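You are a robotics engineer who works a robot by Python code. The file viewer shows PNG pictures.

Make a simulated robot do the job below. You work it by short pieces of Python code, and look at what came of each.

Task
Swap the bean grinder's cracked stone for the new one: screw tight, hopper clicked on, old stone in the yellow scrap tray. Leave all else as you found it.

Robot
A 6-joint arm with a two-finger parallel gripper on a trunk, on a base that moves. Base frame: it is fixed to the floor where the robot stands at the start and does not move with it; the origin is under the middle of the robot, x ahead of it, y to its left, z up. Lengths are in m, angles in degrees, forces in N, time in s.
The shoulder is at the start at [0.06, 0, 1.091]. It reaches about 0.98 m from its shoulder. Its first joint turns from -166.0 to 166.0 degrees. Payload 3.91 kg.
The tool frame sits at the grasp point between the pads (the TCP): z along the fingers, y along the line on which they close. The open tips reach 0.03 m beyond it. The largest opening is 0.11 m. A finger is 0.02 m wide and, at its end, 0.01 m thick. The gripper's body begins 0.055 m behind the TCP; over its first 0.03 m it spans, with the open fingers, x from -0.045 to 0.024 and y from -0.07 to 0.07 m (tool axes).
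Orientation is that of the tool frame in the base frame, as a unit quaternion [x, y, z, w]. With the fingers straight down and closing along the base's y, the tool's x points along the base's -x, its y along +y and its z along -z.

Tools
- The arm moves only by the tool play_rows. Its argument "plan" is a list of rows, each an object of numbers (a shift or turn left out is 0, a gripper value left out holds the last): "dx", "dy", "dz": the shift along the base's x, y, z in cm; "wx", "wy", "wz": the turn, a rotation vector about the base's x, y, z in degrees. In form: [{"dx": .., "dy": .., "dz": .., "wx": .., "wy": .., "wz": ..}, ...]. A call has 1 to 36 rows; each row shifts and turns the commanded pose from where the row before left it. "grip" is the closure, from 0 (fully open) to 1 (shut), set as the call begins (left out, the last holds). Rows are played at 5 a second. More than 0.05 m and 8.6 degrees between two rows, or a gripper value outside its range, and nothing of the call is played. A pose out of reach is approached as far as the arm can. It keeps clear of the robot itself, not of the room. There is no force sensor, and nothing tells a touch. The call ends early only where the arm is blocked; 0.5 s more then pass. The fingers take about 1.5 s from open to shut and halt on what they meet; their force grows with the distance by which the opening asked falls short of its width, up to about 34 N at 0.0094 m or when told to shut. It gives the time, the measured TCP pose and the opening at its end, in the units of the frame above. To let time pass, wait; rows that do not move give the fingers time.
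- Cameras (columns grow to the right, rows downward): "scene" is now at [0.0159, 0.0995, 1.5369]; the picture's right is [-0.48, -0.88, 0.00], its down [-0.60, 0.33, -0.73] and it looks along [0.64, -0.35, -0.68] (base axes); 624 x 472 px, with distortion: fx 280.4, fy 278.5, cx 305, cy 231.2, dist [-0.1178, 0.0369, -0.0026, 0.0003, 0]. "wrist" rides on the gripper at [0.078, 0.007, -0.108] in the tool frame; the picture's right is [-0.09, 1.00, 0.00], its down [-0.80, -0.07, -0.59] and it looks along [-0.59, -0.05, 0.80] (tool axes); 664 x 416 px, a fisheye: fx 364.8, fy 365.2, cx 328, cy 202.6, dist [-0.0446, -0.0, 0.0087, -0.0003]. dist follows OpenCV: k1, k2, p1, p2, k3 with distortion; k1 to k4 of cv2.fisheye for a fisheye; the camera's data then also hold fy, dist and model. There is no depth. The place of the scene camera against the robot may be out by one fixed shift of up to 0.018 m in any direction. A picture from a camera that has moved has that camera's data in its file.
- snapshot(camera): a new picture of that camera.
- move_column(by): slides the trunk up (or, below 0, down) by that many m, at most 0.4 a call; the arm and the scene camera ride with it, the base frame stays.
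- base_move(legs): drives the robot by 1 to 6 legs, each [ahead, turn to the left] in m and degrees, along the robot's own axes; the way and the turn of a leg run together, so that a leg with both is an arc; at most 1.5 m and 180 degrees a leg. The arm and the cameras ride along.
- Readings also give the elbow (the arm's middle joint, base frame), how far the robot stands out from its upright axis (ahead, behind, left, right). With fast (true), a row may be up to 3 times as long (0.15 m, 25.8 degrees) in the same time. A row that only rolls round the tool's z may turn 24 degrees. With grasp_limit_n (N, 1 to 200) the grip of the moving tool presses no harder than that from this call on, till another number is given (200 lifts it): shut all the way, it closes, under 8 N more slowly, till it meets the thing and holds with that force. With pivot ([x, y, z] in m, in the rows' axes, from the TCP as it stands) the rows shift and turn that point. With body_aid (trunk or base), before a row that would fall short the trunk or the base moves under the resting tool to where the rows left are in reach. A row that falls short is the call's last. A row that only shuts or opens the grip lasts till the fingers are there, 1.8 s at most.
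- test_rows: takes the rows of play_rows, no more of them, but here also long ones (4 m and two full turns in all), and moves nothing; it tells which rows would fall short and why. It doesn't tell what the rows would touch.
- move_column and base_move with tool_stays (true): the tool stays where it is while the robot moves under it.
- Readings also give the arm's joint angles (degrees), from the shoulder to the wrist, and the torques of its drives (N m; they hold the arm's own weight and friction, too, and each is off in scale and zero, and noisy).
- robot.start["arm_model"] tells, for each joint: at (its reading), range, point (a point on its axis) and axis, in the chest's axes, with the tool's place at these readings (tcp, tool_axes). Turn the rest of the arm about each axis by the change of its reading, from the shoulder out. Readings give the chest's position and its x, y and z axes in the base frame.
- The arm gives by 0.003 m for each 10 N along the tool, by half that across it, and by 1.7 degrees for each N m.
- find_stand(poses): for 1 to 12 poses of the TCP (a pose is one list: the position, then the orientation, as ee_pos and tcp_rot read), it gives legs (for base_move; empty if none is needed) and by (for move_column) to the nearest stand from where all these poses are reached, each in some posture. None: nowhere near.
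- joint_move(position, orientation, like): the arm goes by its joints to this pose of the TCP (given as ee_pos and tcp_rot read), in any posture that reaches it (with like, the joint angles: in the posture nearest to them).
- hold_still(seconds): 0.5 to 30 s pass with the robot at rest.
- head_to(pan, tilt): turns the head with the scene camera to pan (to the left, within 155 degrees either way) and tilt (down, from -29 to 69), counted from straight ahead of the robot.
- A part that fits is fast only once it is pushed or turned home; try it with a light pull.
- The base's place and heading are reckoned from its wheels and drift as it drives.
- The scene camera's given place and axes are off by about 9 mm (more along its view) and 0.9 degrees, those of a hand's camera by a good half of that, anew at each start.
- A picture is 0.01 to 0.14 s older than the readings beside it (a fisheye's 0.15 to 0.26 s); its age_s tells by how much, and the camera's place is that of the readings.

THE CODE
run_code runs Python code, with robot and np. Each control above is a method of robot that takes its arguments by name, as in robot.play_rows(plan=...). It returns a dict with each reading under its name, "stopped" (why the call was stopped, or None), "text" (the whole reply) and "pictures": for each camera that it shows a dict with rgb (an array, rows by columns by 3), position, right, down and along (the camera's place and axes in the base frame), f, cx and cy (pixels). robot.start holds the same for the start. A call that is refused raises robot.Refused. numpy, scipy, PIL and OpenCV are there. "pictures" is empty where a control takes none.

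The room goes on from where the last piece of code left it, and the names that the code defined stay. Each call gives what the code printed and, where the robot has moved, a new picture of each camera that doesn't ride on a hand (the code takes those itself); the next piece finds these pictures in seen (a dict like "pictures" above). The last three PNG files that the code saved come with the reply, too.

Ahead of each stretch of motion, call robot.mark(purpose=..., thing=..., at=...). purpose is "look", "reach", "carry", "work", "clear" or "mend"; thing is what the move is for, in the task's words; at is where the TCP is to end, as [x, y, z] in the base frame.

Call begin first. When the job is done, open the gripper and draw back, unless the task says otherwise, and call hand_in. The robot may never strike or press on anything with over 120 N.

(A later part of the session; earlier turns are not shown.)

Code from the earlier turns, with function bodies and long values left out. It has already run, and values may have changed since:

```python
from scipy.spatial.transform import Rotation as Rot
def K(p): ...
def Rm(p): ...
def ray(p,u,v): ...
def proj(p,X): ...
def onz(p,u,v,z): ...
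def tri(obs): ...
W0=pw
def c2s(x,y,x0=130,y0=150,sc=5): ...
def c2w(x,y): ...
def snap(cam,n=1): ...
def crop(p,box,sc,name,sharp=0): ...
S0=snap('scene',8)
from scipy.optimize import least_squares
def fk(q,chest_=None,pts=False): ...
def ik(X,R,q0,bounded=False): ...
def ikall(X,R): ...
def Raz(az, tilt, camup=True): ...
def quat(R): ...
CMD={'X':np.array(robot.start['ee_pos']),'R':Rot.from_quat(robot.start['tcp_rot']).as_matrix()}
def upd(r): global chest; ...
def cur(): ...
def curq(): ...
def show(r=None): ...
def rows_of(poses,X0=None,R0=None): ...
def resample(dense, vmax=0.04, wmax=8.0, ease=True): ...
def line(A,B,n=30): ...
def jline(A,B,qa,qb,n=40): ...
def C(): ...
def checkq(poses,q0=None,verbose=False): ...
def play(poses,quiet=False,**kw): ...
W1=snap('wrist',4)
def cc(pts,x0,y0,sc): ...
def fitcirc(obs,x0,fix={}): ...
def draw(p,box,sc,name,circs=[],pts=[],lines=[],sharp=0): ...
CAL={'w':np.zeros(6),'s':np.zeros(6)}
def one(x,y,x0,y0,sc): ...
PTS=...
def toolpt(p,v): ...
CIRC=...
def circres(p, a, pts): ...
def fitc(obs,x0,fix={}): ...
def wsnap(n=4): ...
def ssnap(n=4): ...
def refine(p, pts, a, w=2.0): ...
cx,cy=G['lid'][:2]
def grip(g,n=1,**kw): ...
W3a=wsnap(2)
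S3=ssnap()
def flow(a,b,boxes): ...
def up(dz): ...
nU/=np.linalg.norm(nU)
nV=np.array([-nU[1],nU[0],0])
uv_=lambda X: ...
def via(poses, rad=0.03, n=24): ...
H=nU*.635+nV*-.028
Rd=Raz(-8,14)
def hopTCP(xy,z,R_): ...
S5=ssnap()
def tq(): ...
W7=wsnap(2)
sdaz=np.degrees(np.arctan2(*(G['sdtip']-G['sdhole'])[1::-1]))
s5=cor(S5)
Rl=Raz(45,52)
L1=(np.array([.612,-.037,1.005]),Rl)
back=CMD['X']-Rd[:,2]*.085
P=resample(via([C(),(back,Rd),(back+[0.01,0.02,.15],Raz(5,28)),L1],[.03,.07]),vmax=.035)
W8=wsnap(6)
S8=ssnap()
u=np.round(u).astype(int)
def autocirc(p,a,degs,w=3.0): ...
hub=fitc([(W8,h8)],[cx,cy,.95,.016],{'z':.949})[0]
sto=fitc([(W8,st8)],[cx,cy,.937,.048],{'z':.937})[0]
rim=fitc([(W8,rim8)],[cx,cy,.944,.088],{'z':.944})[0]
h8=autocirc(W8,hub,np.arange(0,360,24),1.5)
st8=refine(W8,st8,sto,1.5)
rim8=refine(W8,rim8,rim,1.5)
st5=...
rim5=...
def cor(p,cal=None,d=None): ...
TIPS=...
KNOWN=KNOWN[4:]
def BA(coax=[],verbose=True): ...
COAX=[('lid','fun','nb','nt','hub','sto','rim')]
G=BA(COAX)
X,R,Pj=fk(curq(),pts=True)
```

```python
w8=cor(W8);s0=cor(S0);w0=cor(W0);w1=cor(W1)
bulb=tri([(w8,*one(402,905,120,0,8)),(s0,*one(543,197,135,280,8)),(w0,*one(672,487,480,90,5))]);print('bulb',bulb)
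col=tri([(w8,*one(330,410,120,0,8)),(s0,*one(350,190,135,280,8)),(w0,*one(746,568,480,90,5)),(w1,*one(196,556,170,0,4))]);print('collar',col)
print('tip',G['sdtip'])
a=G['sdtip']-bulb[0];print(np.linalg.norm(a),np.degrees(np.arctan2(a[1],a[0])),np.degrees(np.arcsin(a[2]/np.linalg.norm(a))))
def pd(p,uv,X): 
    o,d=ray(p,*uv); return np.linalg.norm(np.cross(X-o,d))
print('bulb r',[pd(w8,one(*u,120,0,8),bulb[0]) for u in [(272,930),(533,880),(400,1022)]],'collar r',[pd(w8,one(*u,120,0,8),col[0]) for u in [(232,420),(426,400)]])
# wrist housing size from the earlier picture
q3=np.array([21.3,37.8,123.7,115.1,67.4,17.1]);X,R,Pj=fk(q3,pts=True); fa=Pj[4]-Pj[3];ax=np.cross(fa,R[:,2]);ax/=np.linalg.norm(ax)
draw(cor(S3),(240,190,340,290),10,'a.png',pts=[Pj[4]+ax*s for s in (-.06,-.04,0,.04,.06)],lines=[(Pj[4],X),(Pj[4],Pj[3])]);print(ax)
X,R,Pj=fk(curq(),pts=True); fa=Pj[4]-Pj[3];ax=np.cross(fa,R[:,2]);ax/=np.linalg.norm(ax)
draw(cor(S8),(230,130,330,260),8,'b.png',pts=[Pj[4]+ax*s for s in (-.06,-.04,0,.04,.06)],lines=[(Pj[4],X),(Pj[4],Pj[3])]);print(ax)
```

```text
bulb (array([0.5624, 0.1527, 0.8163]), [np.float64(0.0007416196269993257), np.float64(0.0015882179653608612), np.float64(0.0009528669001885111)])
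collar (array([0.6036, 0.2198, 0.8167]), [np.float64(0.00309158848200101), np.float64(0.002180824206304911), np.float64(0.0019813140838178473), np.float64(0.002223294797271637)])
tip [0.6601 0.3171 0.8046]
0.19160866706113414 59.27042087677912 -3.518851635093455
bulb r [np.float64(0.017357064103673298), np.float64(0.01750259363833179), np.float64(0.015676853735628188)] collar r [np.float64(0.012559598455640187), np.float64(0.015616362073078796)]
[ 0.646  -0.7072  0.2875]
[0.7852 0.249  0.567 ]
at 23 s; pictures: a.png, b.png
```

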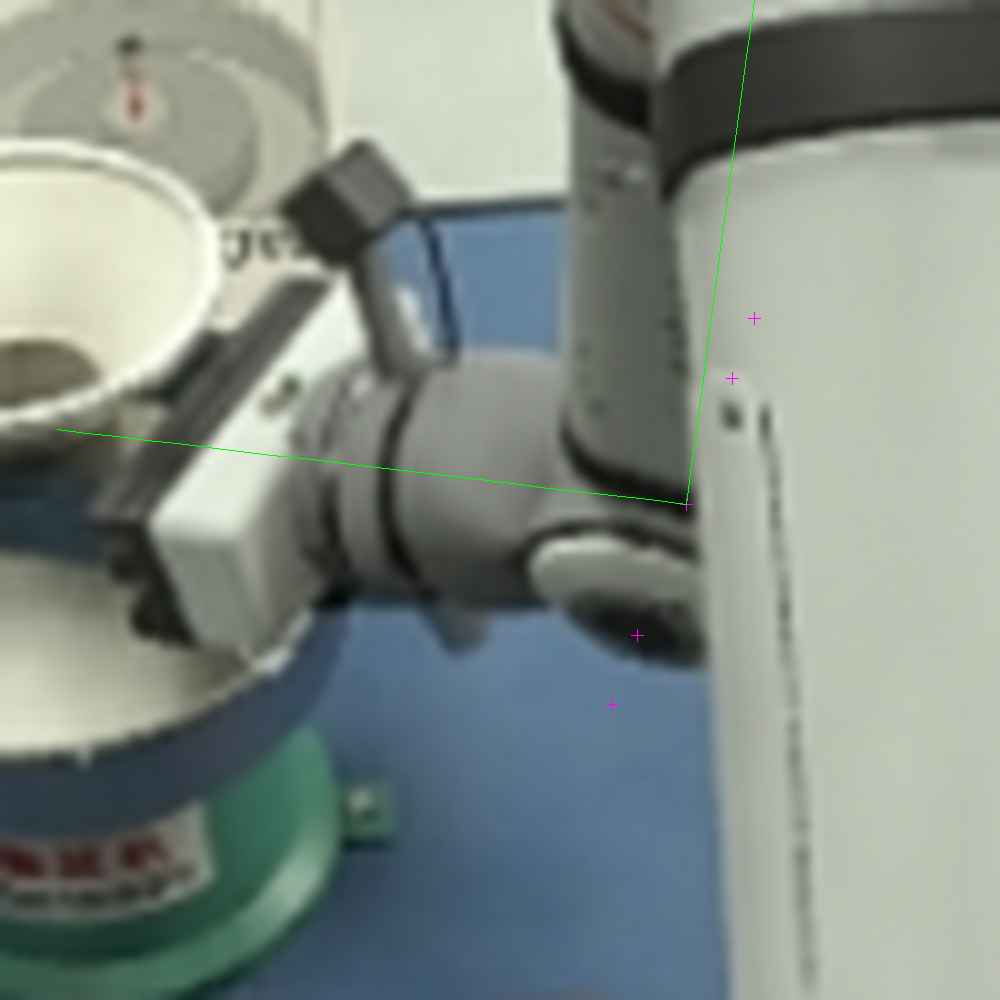

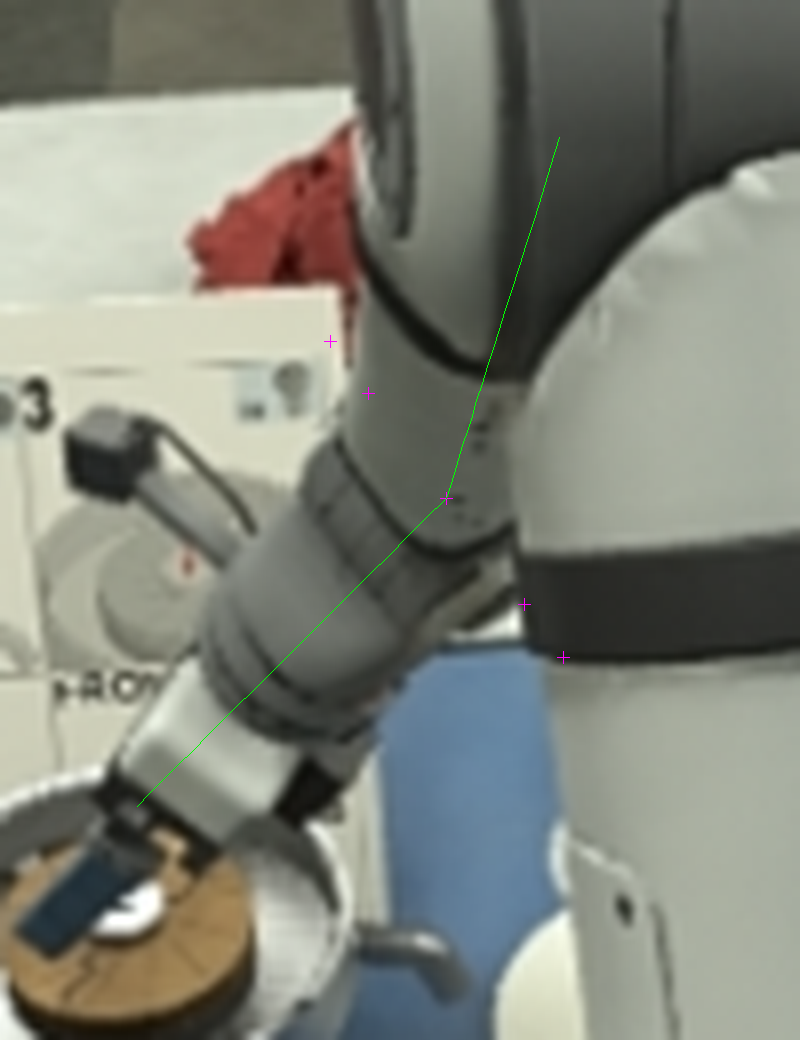

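```python
ZT=.799; cx,cy=G['hub'][:2]
def boxpts(lo,hi,st=.008):
    g=[np.linspace(l,h,max(2,int((h-l)/st)+1)) for l,h in zip(lo,hi)]; a=np.array(np.meshgrid(*g)).reshape(3,-1).T
    m=np.zeros(len(a),bool)
    for k in range(3): m|=np.isclose(a[:,k],lo[k])|np.isclose(a[:,k],hi[k])
    return a[m]
def cylpts(z0,z1,r):
    return np.array([[r*np.cos(t),r*np.sin(t),z] for z in np.arange(z0,z1,.01) for t in np.linspace(0,6.283,24)])
def hand(gap):
    g=gap/2
    return {'fing':np.vstack([boxpts([-.01,g,0],[.01,g+.01,.03],.005),boxpts([-.01,-g-.01,0],[.01,-g,.03],.005),boxpts([-.012,g,-.055],[.012,g+.015,0]),boxpts([-.012,-g-.015,-.055],[.012,-g,0])]),
     'palm':np.vstack([boxpts([-.024,-.06,-.105],[.024,.06,-.055]),boxpts([-.045,-.06,-.1],[-.024,.06,-.055])]),'wrist':cylpts(-.25,-.1,.043),'cam':boxpts([.06,-.012,-.14],[.11,.028,-.095])}
HOPXY=[H[:2].copy()]
def sdist(Pn):
    r=np.hypot(Pn[:,0]-cx,Pn[:,1]-cy);z=Pn[:,2];u=Pn@nU;v=Pn@nV;D={}
    def cyl(r,R,z0,z1):
        a=r-R;b=np.maximum(z0-z,z-z1);return np.where((a>0)&(b>0),np.hypot(a,b),np.maximum(a,b))
    D['table']=np.where(u>.41,z-ZT,np.hypot(.41-u,np.maximum(z-ZT,0)))
    D['grinder']=np.minimum(np.minimum(cyl(r,.088,.908,.946),cyl(r,.07,.8,.91)),cyl(r,.078,.79,.812))
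    if HOPXY[0] is not None:
        rh=np.hypot(Pn[:,0]-HOPXY[0][0],Pn[:,1]-HOPXY[0][1]); D['hopper']=np.minimum(np.minimum(cyl(rh,.089,.79,.812),cyl(rh,.06,.79,.826)),cyl(rh,.063,.87,.913))
    a=(.706+(z-ZT)*.53-u)*.88; b=np.maximum(z-1.066,np.maximum(.095-v,v-.54)); D['card']=np.where((a>0)&(b>0),np.hypot(a,b),np.maximum(a,b))
    return D
def clear(poses,gap):
    hm=hand(gap);best={}
    for i,(X,R) in enumerate(poses):
        for n,pp in hm.items():
            for o,d in sdist(pp@R.T+X).items():
                if d.min()<best.get(o,(9,))[0]: best[o]=(round(float(d.min()),4),n,i)
    print(best)
SDaz=59.3; dS=np.array([np.cos(np.radians(SDaz)),np.sin(np.radians(SDaz)),0]); lS=np.array([-dS[1],dS[0],0])
Rs=Raz(SDaz,30); Gs=bulb[0]+dS*.003-Rs[:,2]*.02; print(Gs)
preS=(Gs+dS*.035+lS*.02+[0,0,.05],Rs)
P=resample(via([C(),(Gs+dS*.04+lS*.03+[0,0,.19],Raz(SDaz-3,36)),preS],[.1]),vmax=.035)
checkq(P);clear(P,.075);clear(line(preS,(Gs,Rs),12),.075)
print(robot.test_rows(plan=rows_of(P))['text'])
```

```text
[0.5551 0.1404 0.8263]
n 12 joint margin 18.4 ik err 0.0 max step [3.4 5.7 2.8 8.2 4.4 8.9] end [ -4.   46.4 125.5 120.4  55.6   8.1]
{'table': (0.0537, 'fing', 11), 'grinder': (0.0226, 'palm', 11), 'hopper': (0.134, 'palm', 0), 'card': (0.1548, 'fing', 0)}
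{'table': (0.0037, 'fing', 11), 'grinder': (0.0048, 'palm', 10), 'hopper': (0.153, 'wrist', 11), 'card': (0.1697, 'fing', 11)}
every row is in reach
at 23 s; pictures: scene
```

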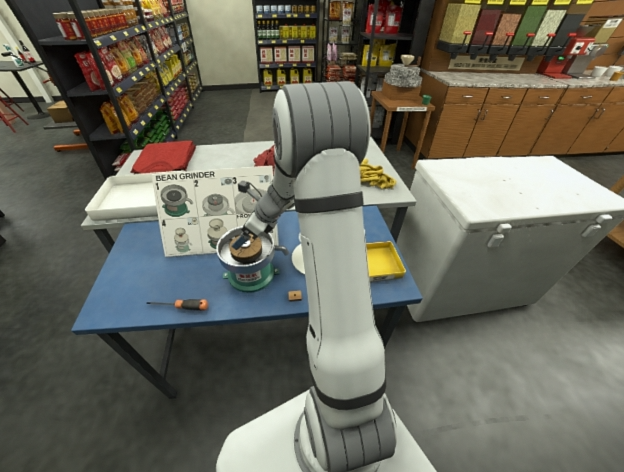

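```python
robot.mark(purpose='reach',thing='screwdriver',at=Gs.tolist())
r=play(P,grip=0.33)
W9=wsnap(6);S9=ssnap()
draw(cor(W9),(200,0,520,260),4,'a.png',pts=[bulb[0],col[0],G['sdtip']])
crop(S9,(135,220,295,330),8,'c.png')
```

```text
t 25.5 stop None X [0.5558 0.181  0.8775] err mm [0.  0.3 1.2] rot err [ 0.18  0.19 -0.04] gap 0.0739 
  q [-3.9, 46.3, 0.0, 125.3, 120.1, 55.5, 8.5] tq [-0.24, -22.86, 0.34, -2.5, 0.11, 0.96, 0.09] chest z 1.091
at 26 s; pictures: scene, a.png, c.png
```

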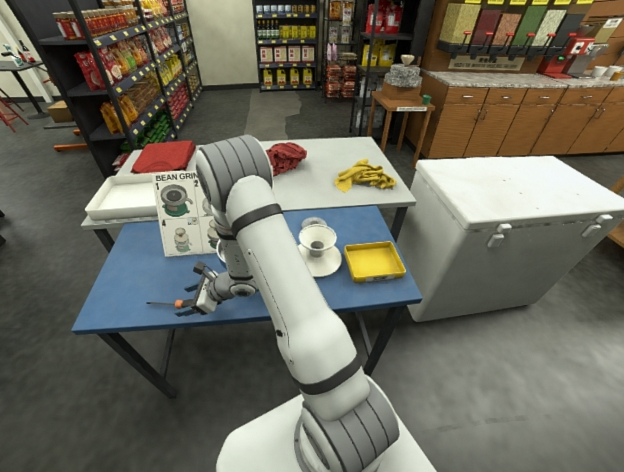

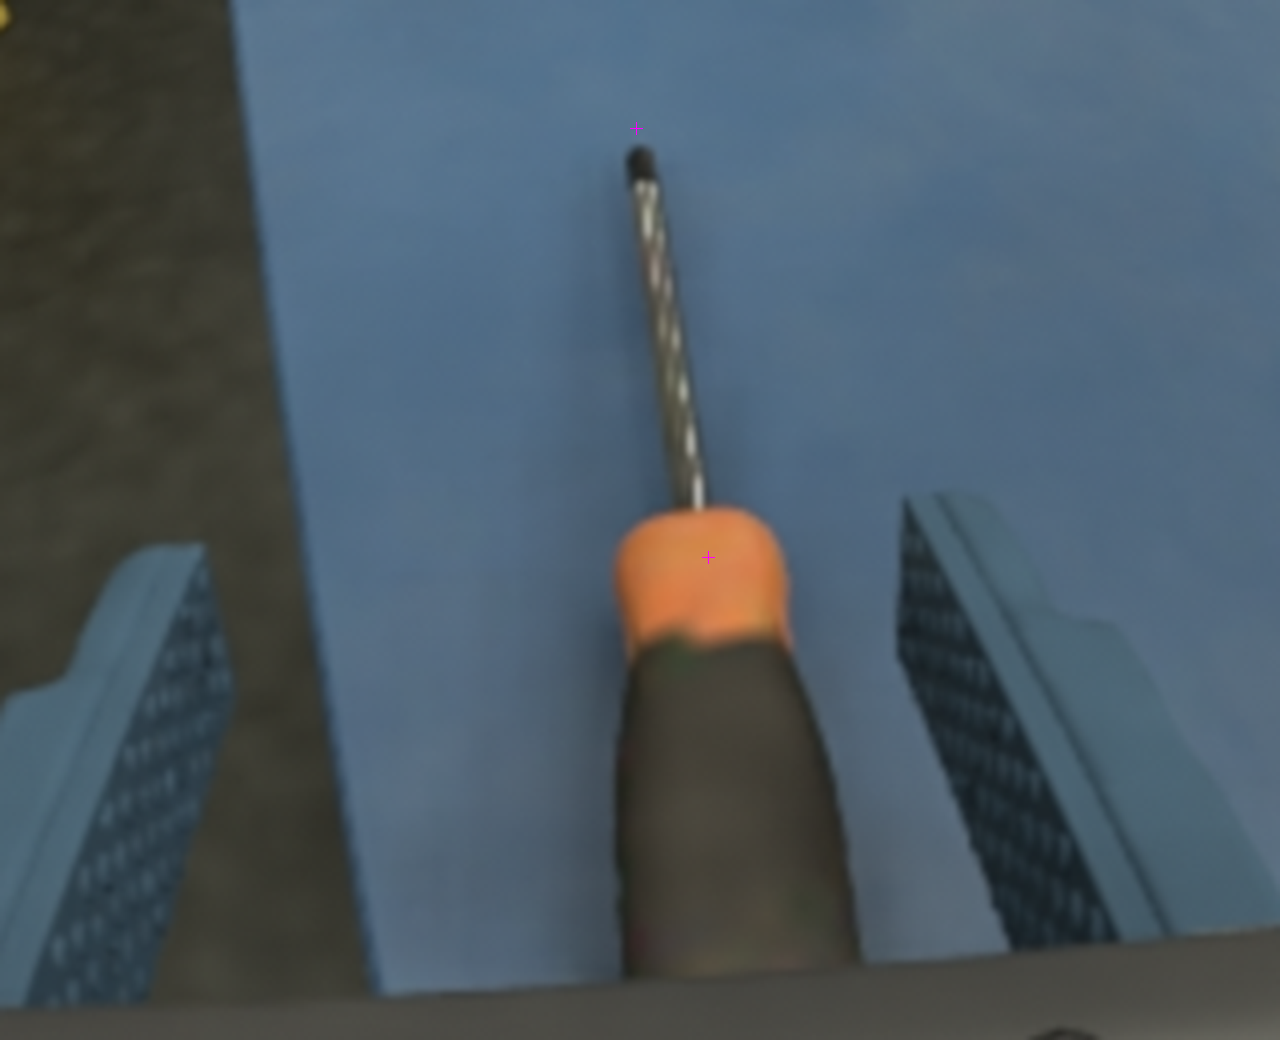

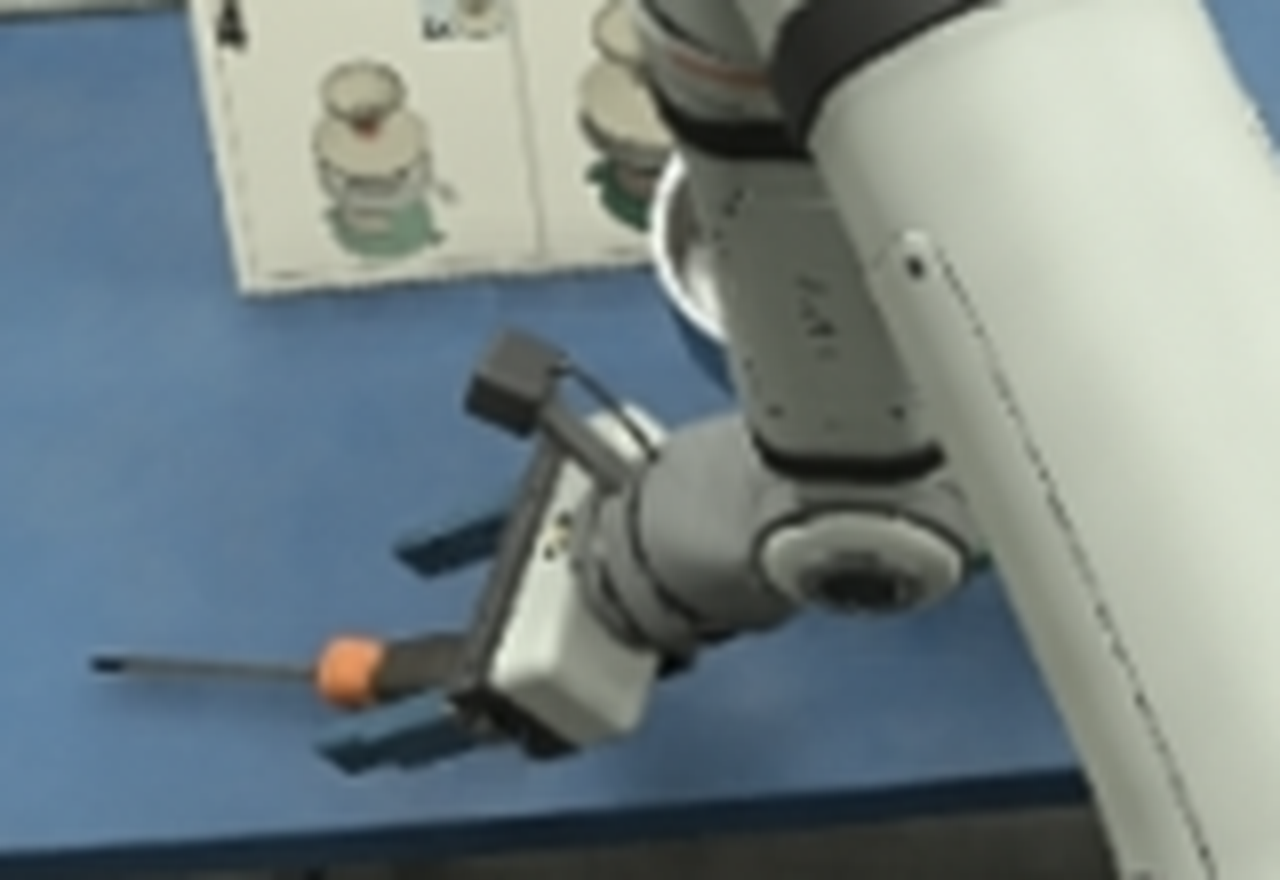

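```python
PTS['sdtip'].append((W9,one(640,150,200,0,4)))
G=BA(COAX,verbose=False); print(G['sdtip'],G['sdhole'],G['block'])
w9=cor(W9);s0=cor(S0);w8=cor(W8);w0=cor(W0)
def plane(p,a,b):
    o,d1=ray(p,*a);_,d2=ray(p,*b);n=np.cross(d1,d2);return o,n/np.linalg.norm(n)
def isect(pl1,pl2,near):
    d=np.cross(pl1[1],pl2[1]);d/=np.linalg.norm(d)
    X=np.linalg.solve(np.array([pl1[1],pl2[1],d]),[pl1[1]@pl1[0],pl2[1]@pl2[0],d@near]);return X,d
pl1=plane(w9,one(641,170,200,0,4),one(741,950,200,0,4));pl2=plane(s0,one(105,185,135,280,8),one(543,197,135,280,8))
X_,d_=isect(pl1,pl2,bulb[0]);d_*=np.sign(d_@dS);print(X_,d_,np.degrees(np.arctan2(d_[1],d_[0])),np.degrees(np.arcsin(d_[2])))
def onaxis(p,uv,X,d):
    o,r_=ray(p,*uv); s=np.linalg.lstsq(np.c_[d,-r_],o-X,rcond=None)[0]; return s[0],np.linalg.norm(X+d*s[0]-o-r_*s[1])
for u in [(640,147),(628,170),(655,168),(668,480),(705,480),(617,570),(787,570),(617,830),(845,830),(622,960),(860,950)]: print(u,np.round(onaxis(w9,one(*u,200,0,4),X_,d_),4))
for u in [(90,184),(318,190),(586,198)]: print(u,np.round(onaxis(s0,one(*u,135,280,8),X_,d_),4))
crop(W9,(340,25,385,75),20,'a.png')
```

```text
w [-4.172   2.9655  1.5254] [-0.3674 -0.394  -0.5552] sd [0.4402 0.4762 0.6903] [0.1344 0.1014 0.1291]
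s [ -3.6967 -13.0694 -15.8235] [ 0.1148  0.5305 -0.5407]
lid [ 0.6212 -0.0271  0.9484  0.0877] sd [0.8 0.7 1.  0.4] rms 1.11
fun [ 0.6211 -0.0269  1.0502  0.0617] sd [0.8 0.7 0.8 0.3] rms 0.72
nb [ 0.6212 -0.0272  0.977   0.0269] sd [0.9 0.7 1.1 0.5] rms 0.58
nt [ 0.6211 -0.027   1.0081  0.0288] sd [0.9 0.7 1.2 1.1] rms 0.67
hub [ 0.6212 -0.027   0.9526  0.0161] sd [0.8 0.7 2.4 0.2] rms 0.33
sto [ 0.6212 -0.0271  0.9422  0.0494] sd [0.8 0.7 1.7 0.4] rms 0.55
rim [ 0.621  -0.027   0.9454  0.0878] sd [0.8 0.7 1.5 0.7] rms 0.7
known [ 0.3  0.2  0.2  0.4  0.5 -1.2  0.1  0.8 -0.4 -1.2  1.2  0.5] tips [-0.6 -1.3  0.9 -0.2 -0.2 -0.4 -0.5  1.1]
[0.6573 0.3128 0.8051] [0.5599 0.1532 0.832 ] [ 0.4696 -0.1177  0.8095]
[0.5627 0.1526 0.818 ] [ 0.5051  0.8605 -0.0661] 59.58897638986529 -3.788206684848415
(640, 147) [0.1859 0.0005]
(628, 170) [0.1788 0.0025]
(655, 168) [0.1783 0.0027]
(668, 480) [0.0987 0.0029]
(705, 480) [0.0978 0.0029]
(617, 570) [0.0819 0.0121]
(787, 570) [0.0782 0.0131]
(617, 830) [0.0389 0.0149]
(845, 830) [0.0352 0.0155]
(622, 960) [0.0202 0.0154]
(860, 950) [0.0182 0.0153]
(90, 184) [0.1894 0.0002]
(318, 190) [0.0915 0.0005]
(586, 198) [-0.0184  0.    ]
at 26 s; pictures: a.png
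```

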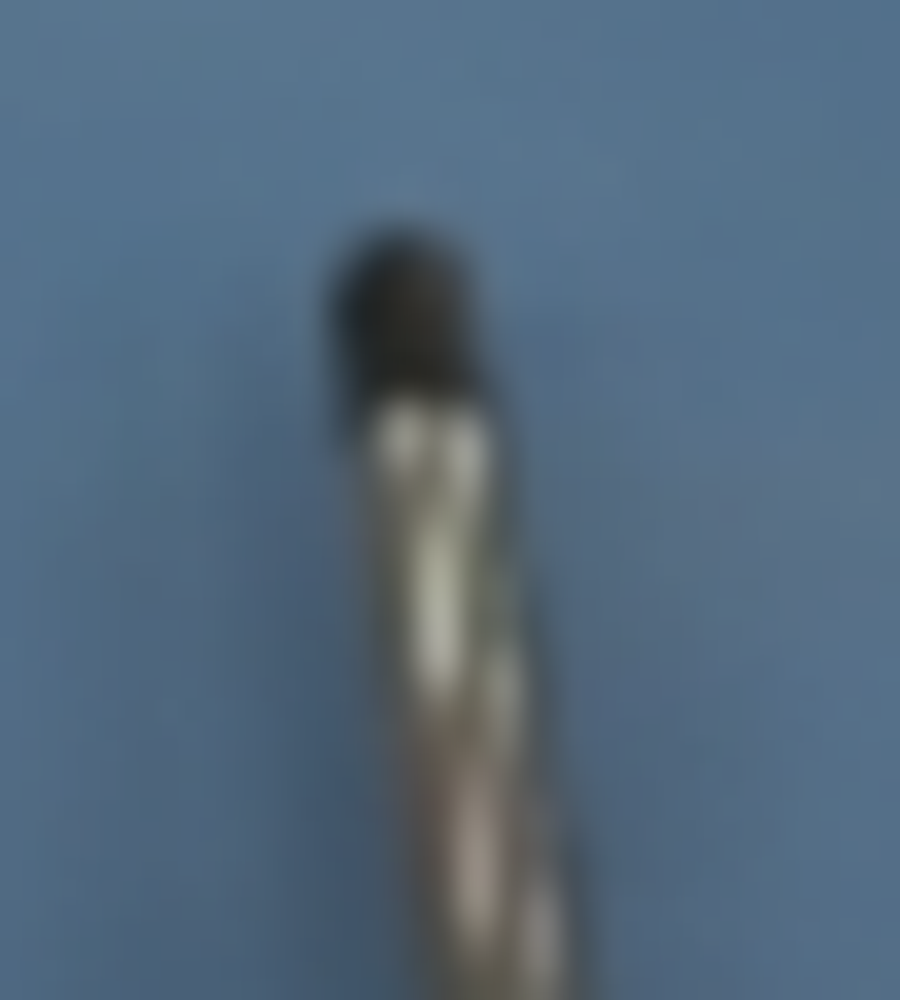

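```python
cx,cy=G['hub'][:2]
SD0=(np.array([.5626,.1526,.8172]),d_.copy())
SDaz=59.5; dS=np.array([np.cos(np.radians(SDaz)),np.sin(np.radians(SDaz)),0]); lS=np.array([-dS[1],dS[0],0])
Rs=Raz(SDaz-1,30); Gs=SD0[0]+dS*.003-Rs[:,2]*.02; print(Gs)
P=resample(via([C(),(Gs+dS*.008+lS*.003+[0,0,.008],Rs),(Gs,Rs)],[.01]),vmax=.015); clear(P,.074)
robot.mark(purpose='reach',thing='screwdriver',at=Gs.tolist())
r=play(P,grip=0.45)
W10a=wsnap(2)
grip(1.0,grasp_limit_n=2.0)
W10=wsnap(4);S10=ssnap()
crop(W10,(200,0,520,260),4,'a.png');crop(S10,(135,220,295,330),8,'c.png')
```

```text
[0.5551 0.1404 0.8272]
{'table': (0.0045, 'fing', 6), 'grinder': (0.0054, 'palm', 5), 'hopper': (0.1556, 'wrist', 6), 'card': (0.1705, 'fing', 6)}
t 27.4 stop None X [0.555  0.1416 0.8264] err mm [-0.1  1.2 -0.8] rot err [0.05 0.24 0.39] gap 0.0609 
  q [1.6, 53.8, 0.0, 123.1, 117.9, 58.5, 3.4] tq [-0.79, -22.51, 0.35, -1.76, 0.04, 0.88, 0.11] chest z 1.091
t 29.8 stop None X [0.5539 0.1413 0.8281] err mm [-1.2  0.9  0.9] rot err [ 0.07  0.27 -0.19] gap 0.0334 
  q [1.5, 53.6, 0.0, 123.3, 118.4, 58.5, 3.4] tq [-0.63, -22.04, 0.32, -1.93, 0.17, 0.96, 0.04] chest z 1.091
at 30 s; pictures: scene, a.png, c.png
```

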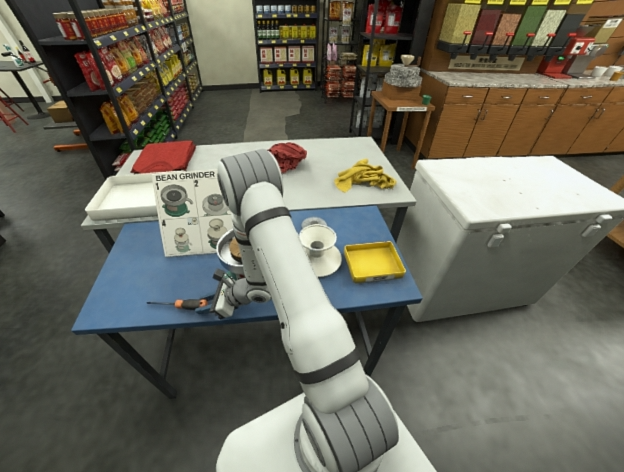

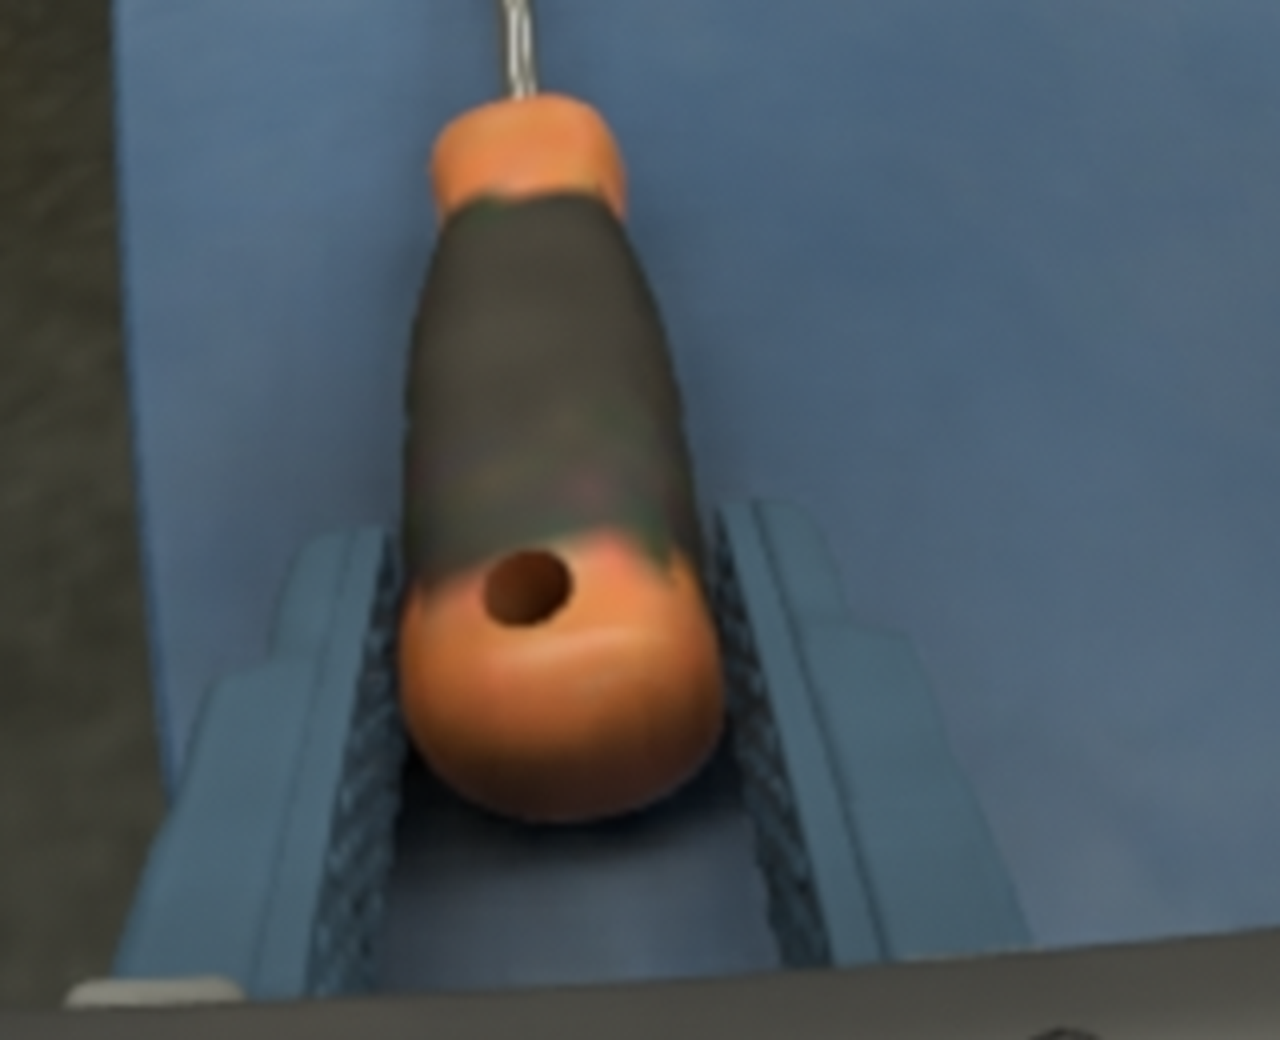

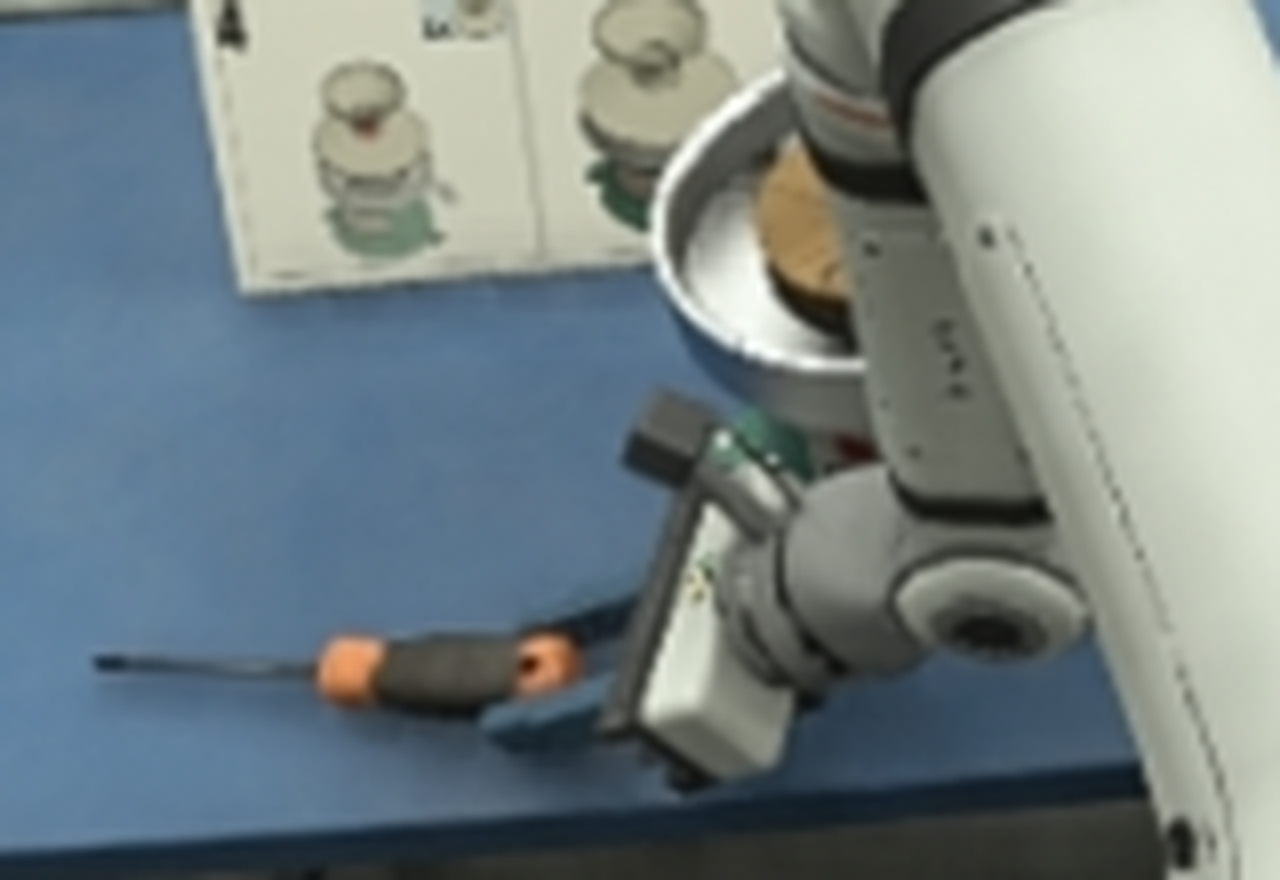

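```python
pv=np.array([-.001,0,.018]); Pv0=Gs+Rs@pv; Lsd=.186
phi0=np.degrees(np.arcsin((Pv0[2]-.803)/Lsd)); az0=58.5
Tp=Pv0+Raz(az0,phi0)[:,2]*Lsd; print(phi0,Tp)
def arcpose(phi,az,tilt=30):
    R_=Raz(az,tilt); return (Tp-Raz(az,phi)[:,2]*Lsd-R_@pv,R_)
def azof(phi): return az0-9*np.clip((phi-phi0)/14,0,1)
dense=[arcpose(f,azof(f)) for f in np.linspace(phi0,30,40)]; clear(dense,.034)
P=resample([arcpose(f,azof(f)) for f in np.linspace(phi0,16,20)],vmax=.01)
robot.mark(purpose='carry',thing='screwdriver',at=dense[-1][0].tolist())
r=play(P)
W11=wsnap(4);S11=ssnap()
crop(W11,(200,0,520,260),4,'a.png');draw(cor(S11),(135,220,295,330),8,'c.png',pts=[Tp])
```

```text
4.419845933941329 [0.6599 0.3114 0.803 ]
{'table': (0.0045, 'fing', 0), 'grinder': (0.0056, 'palm', 2), 'hopper': (0.1556, 'wrist', 0), 'card': (0.1788, 'palm', 0)}
t 31.7 stop None X [0.5383 0.1613 0.863 ] err mm [ 0.3  0.7 -1.1] rot err [0.19 0.08 0.23] gap 0.0318 
  q [-3.5, 47.3, 0.0, 131.0, 131.5, 58.8, 1.6] tq [-0.27, -22.51, 0.34, -1.65, -0.06, 1.04, 0.12] chest z 1.091
at 32 s; pictures: scene, a.png, c.png
```

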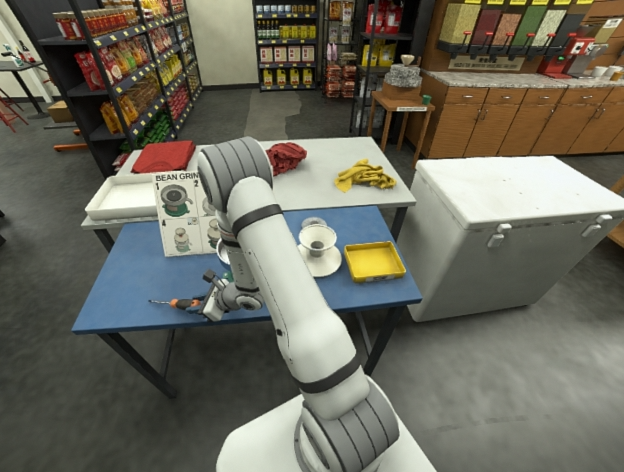

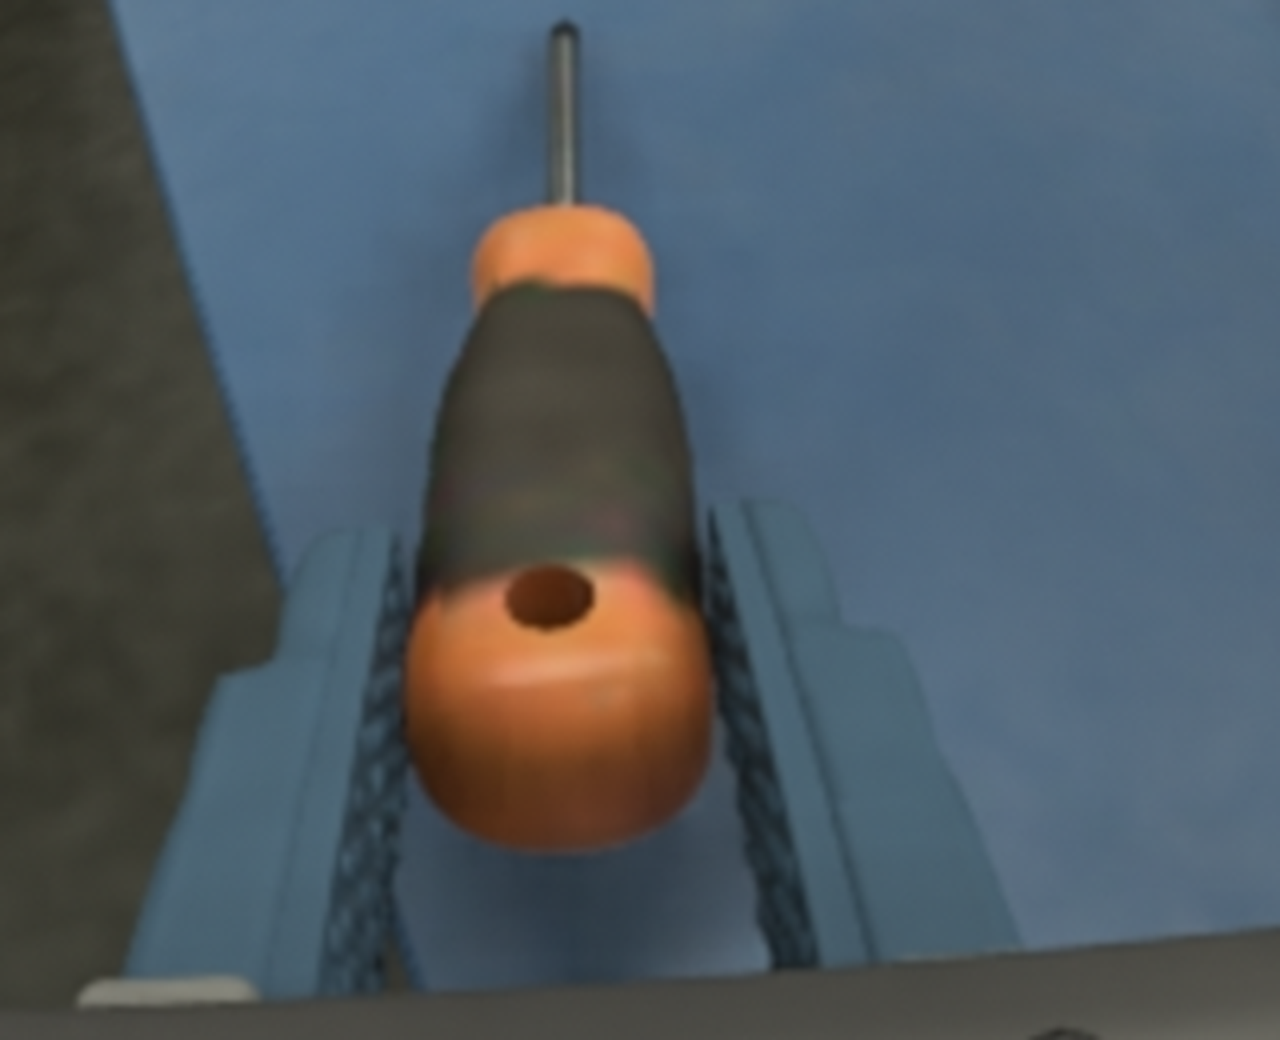

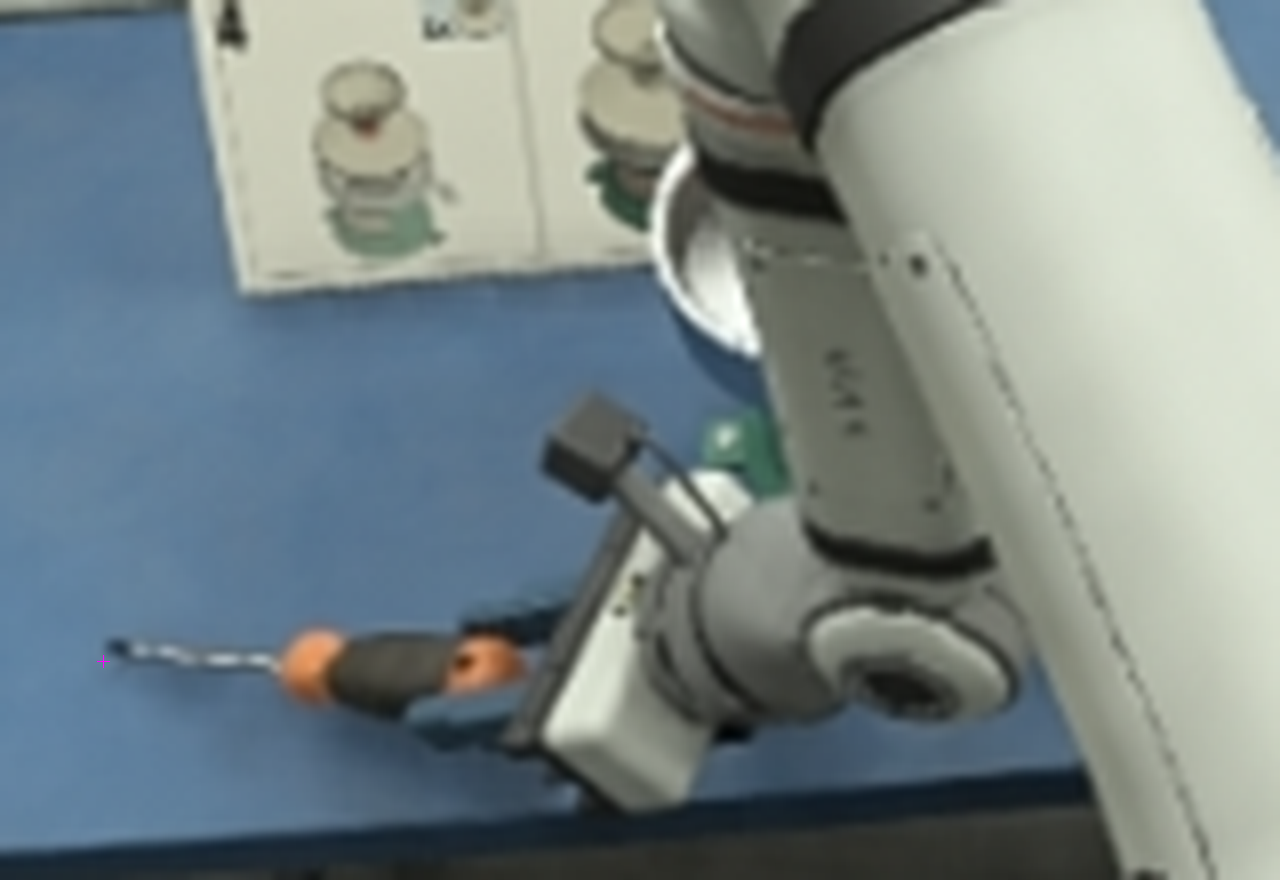

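```python
t=onz(cor(W11),*one(565,22,200,0,4),.802); print(t,W11['Rt'].T@(t-W11['X']), tri([(cor(W11),*one(565,22,200,0,4)),(cor(S11),*one(108,648,135,220,8))]))
Tp=np.array([t[0],t[1],.803])*.5+Tp*.5
P=resample(line(C(),arcpose(18,49.5),4)[:-1]+[arcpose(f,49.5) for f in np.linspace(18,30,20)],vmax=.01)
r=play(P)
W12=wsnap(4);S12=ssnap()
X,R=cur()
draw(cor(W12),(200,0,520,260),4,'a.png',pts=[X+R@np.array([0,0,z]) for z in (0,.018,.1,.204)]);draw(cor(S12),(135,220,295,330),8,'c.png',pts=[Tp])
```

```text
[0.6652 0.3062 0.802 ] [0.0431 0.0086 0.1973] (array([0.6683, 0.3096, 0.799 ]), [np.float64(0.0003355698224426217), np.float64(0.00033556982244264824)])
t 33.6 stop None X [0.5489 0.1757 0.906 ] err mm [0.8 0.8 0.1] rot err [ 0.03  0.17 -0.01] gap 0.0316 
  q [-6.1, 40.4, 0.0, 131.7, 133.0, 54.3, 6.8] tq [-0.67, -21.12, 0.4, -2.42, 0.21, 0.97, 0.1] chest z 1.091
at 34 s; pictures: scene, a.png, c.png
```

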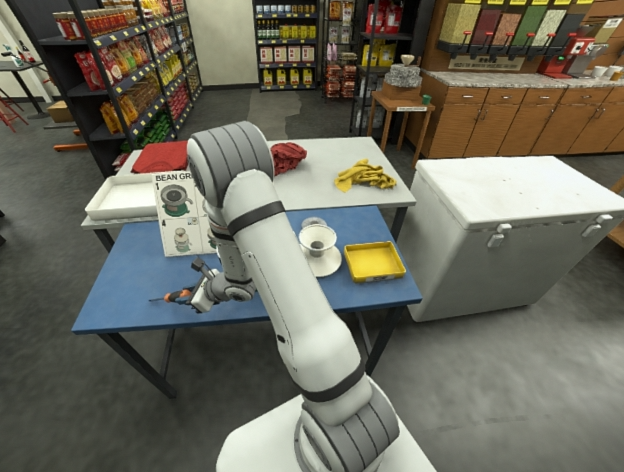

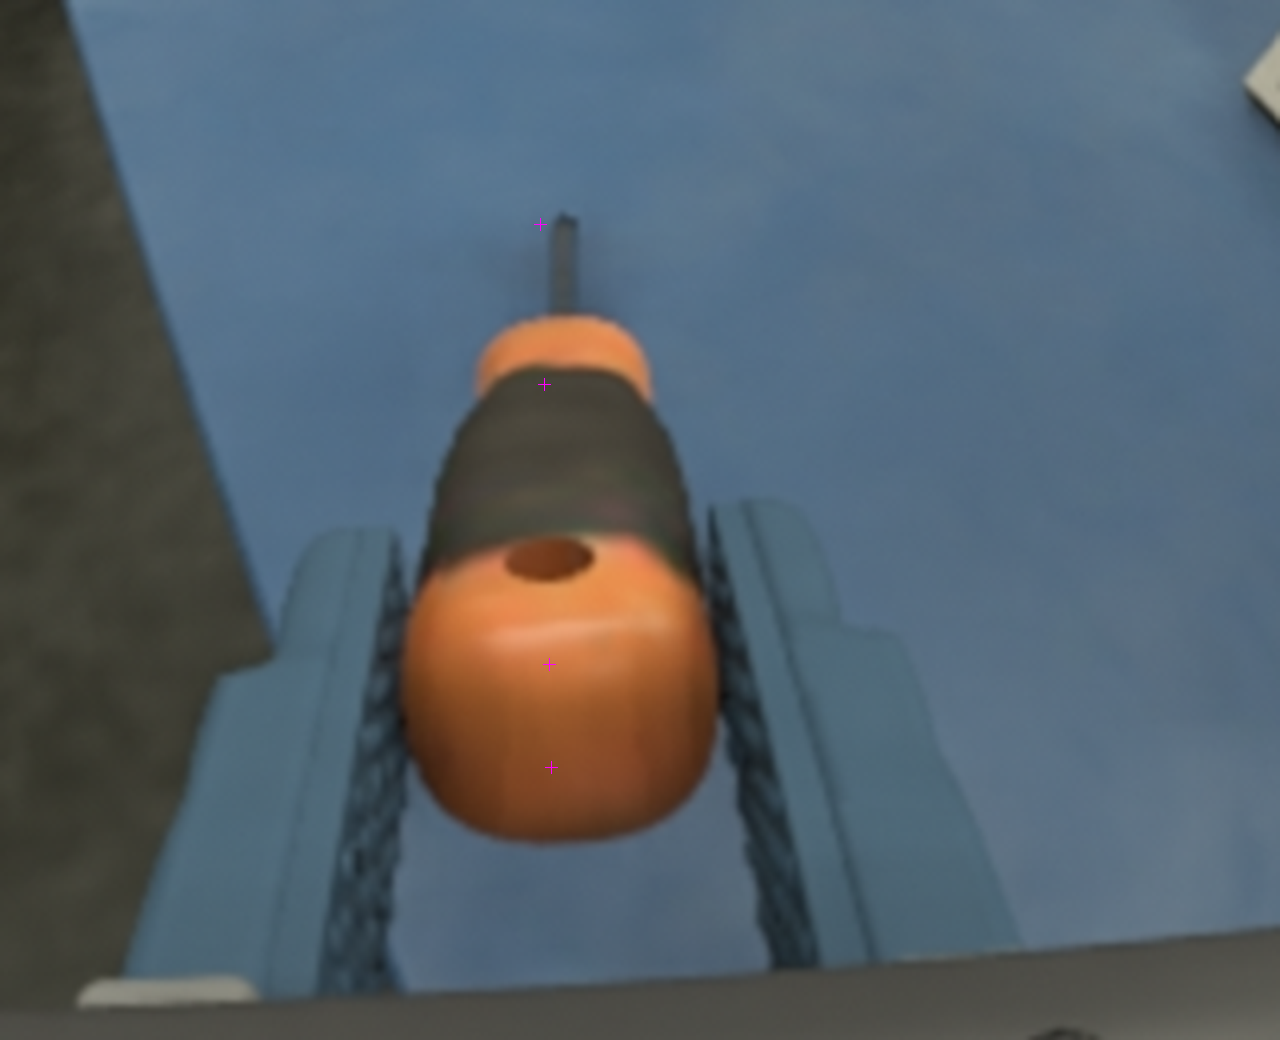

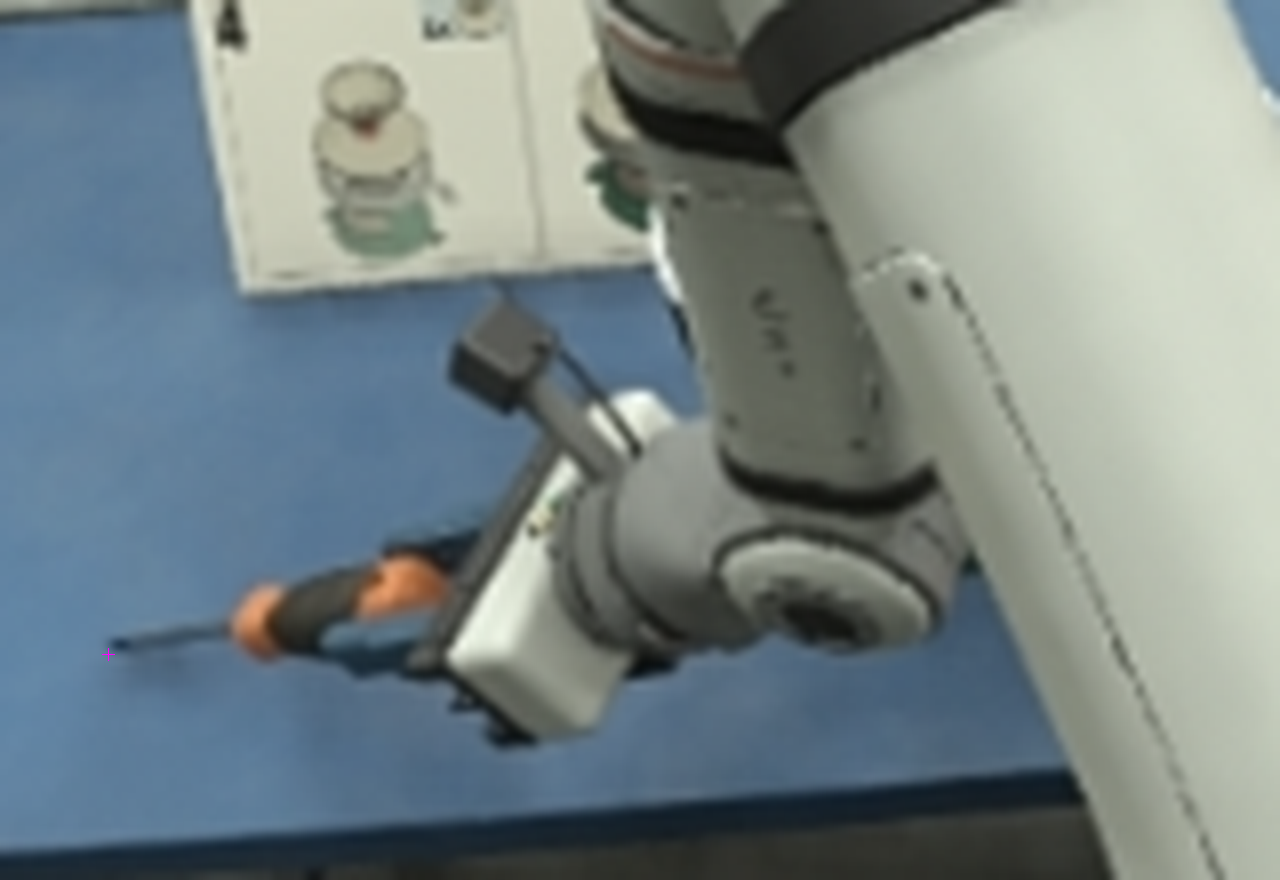

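```python
grip(1.0,grasp_limit_n=200)
W13=wsnap(4);S13=ssnap()
X,R=cur()
draw(cor(W13),(200,0,520,260),4,'a.png',pts=[X+R@np.array([0,0,z]) for z in (0,.018,.1,.204)])
def Rv(yaw):
    # fingers straight down, camera side (+x) toward this azimuth
    return Raz(yaw,90)
for yaw in (0,10,20,30,50): print(yaw,[q for q in ikall(np.array([cx,cy,1.18]),Rv(yaw)) if q[0][4]>0])
```

```text
t 34.0 stop None X [0.549  0.1759 0.9058] err mm [ 0.9  1.  -0.1] rot err [ 0.03  0.17 -0.01] gap 0.0312 
  q [-6.2, 40.5, 0.0, 131.7, 133.0, 54.2, 6.8] tq [-0.4, -20.49, 0.29, -2.76, 0.12, 1.11, 0.08] chest z 1.091
0 [(array([  2.7,  23.4,  81.5,  -0. ,  75.1, 177.3]), False)]
10 [(array([  2.7,  23.4,  81.5,  -0. ,  75.1, 167.3]), True)]
20 [(array([  2.7,  23.4,  81.5,  -0. ,  75.1, 157.3]), True)]
30 [(array([  2.7,  23.4,  81.5,  -0. ,  75.1, 147.3]), True)]
50 [(array([  2.7,  23.4,  81.5,  -0. ,  75.1, 127.3]), True)]
at 34 s; pictures: scene, a.png
```

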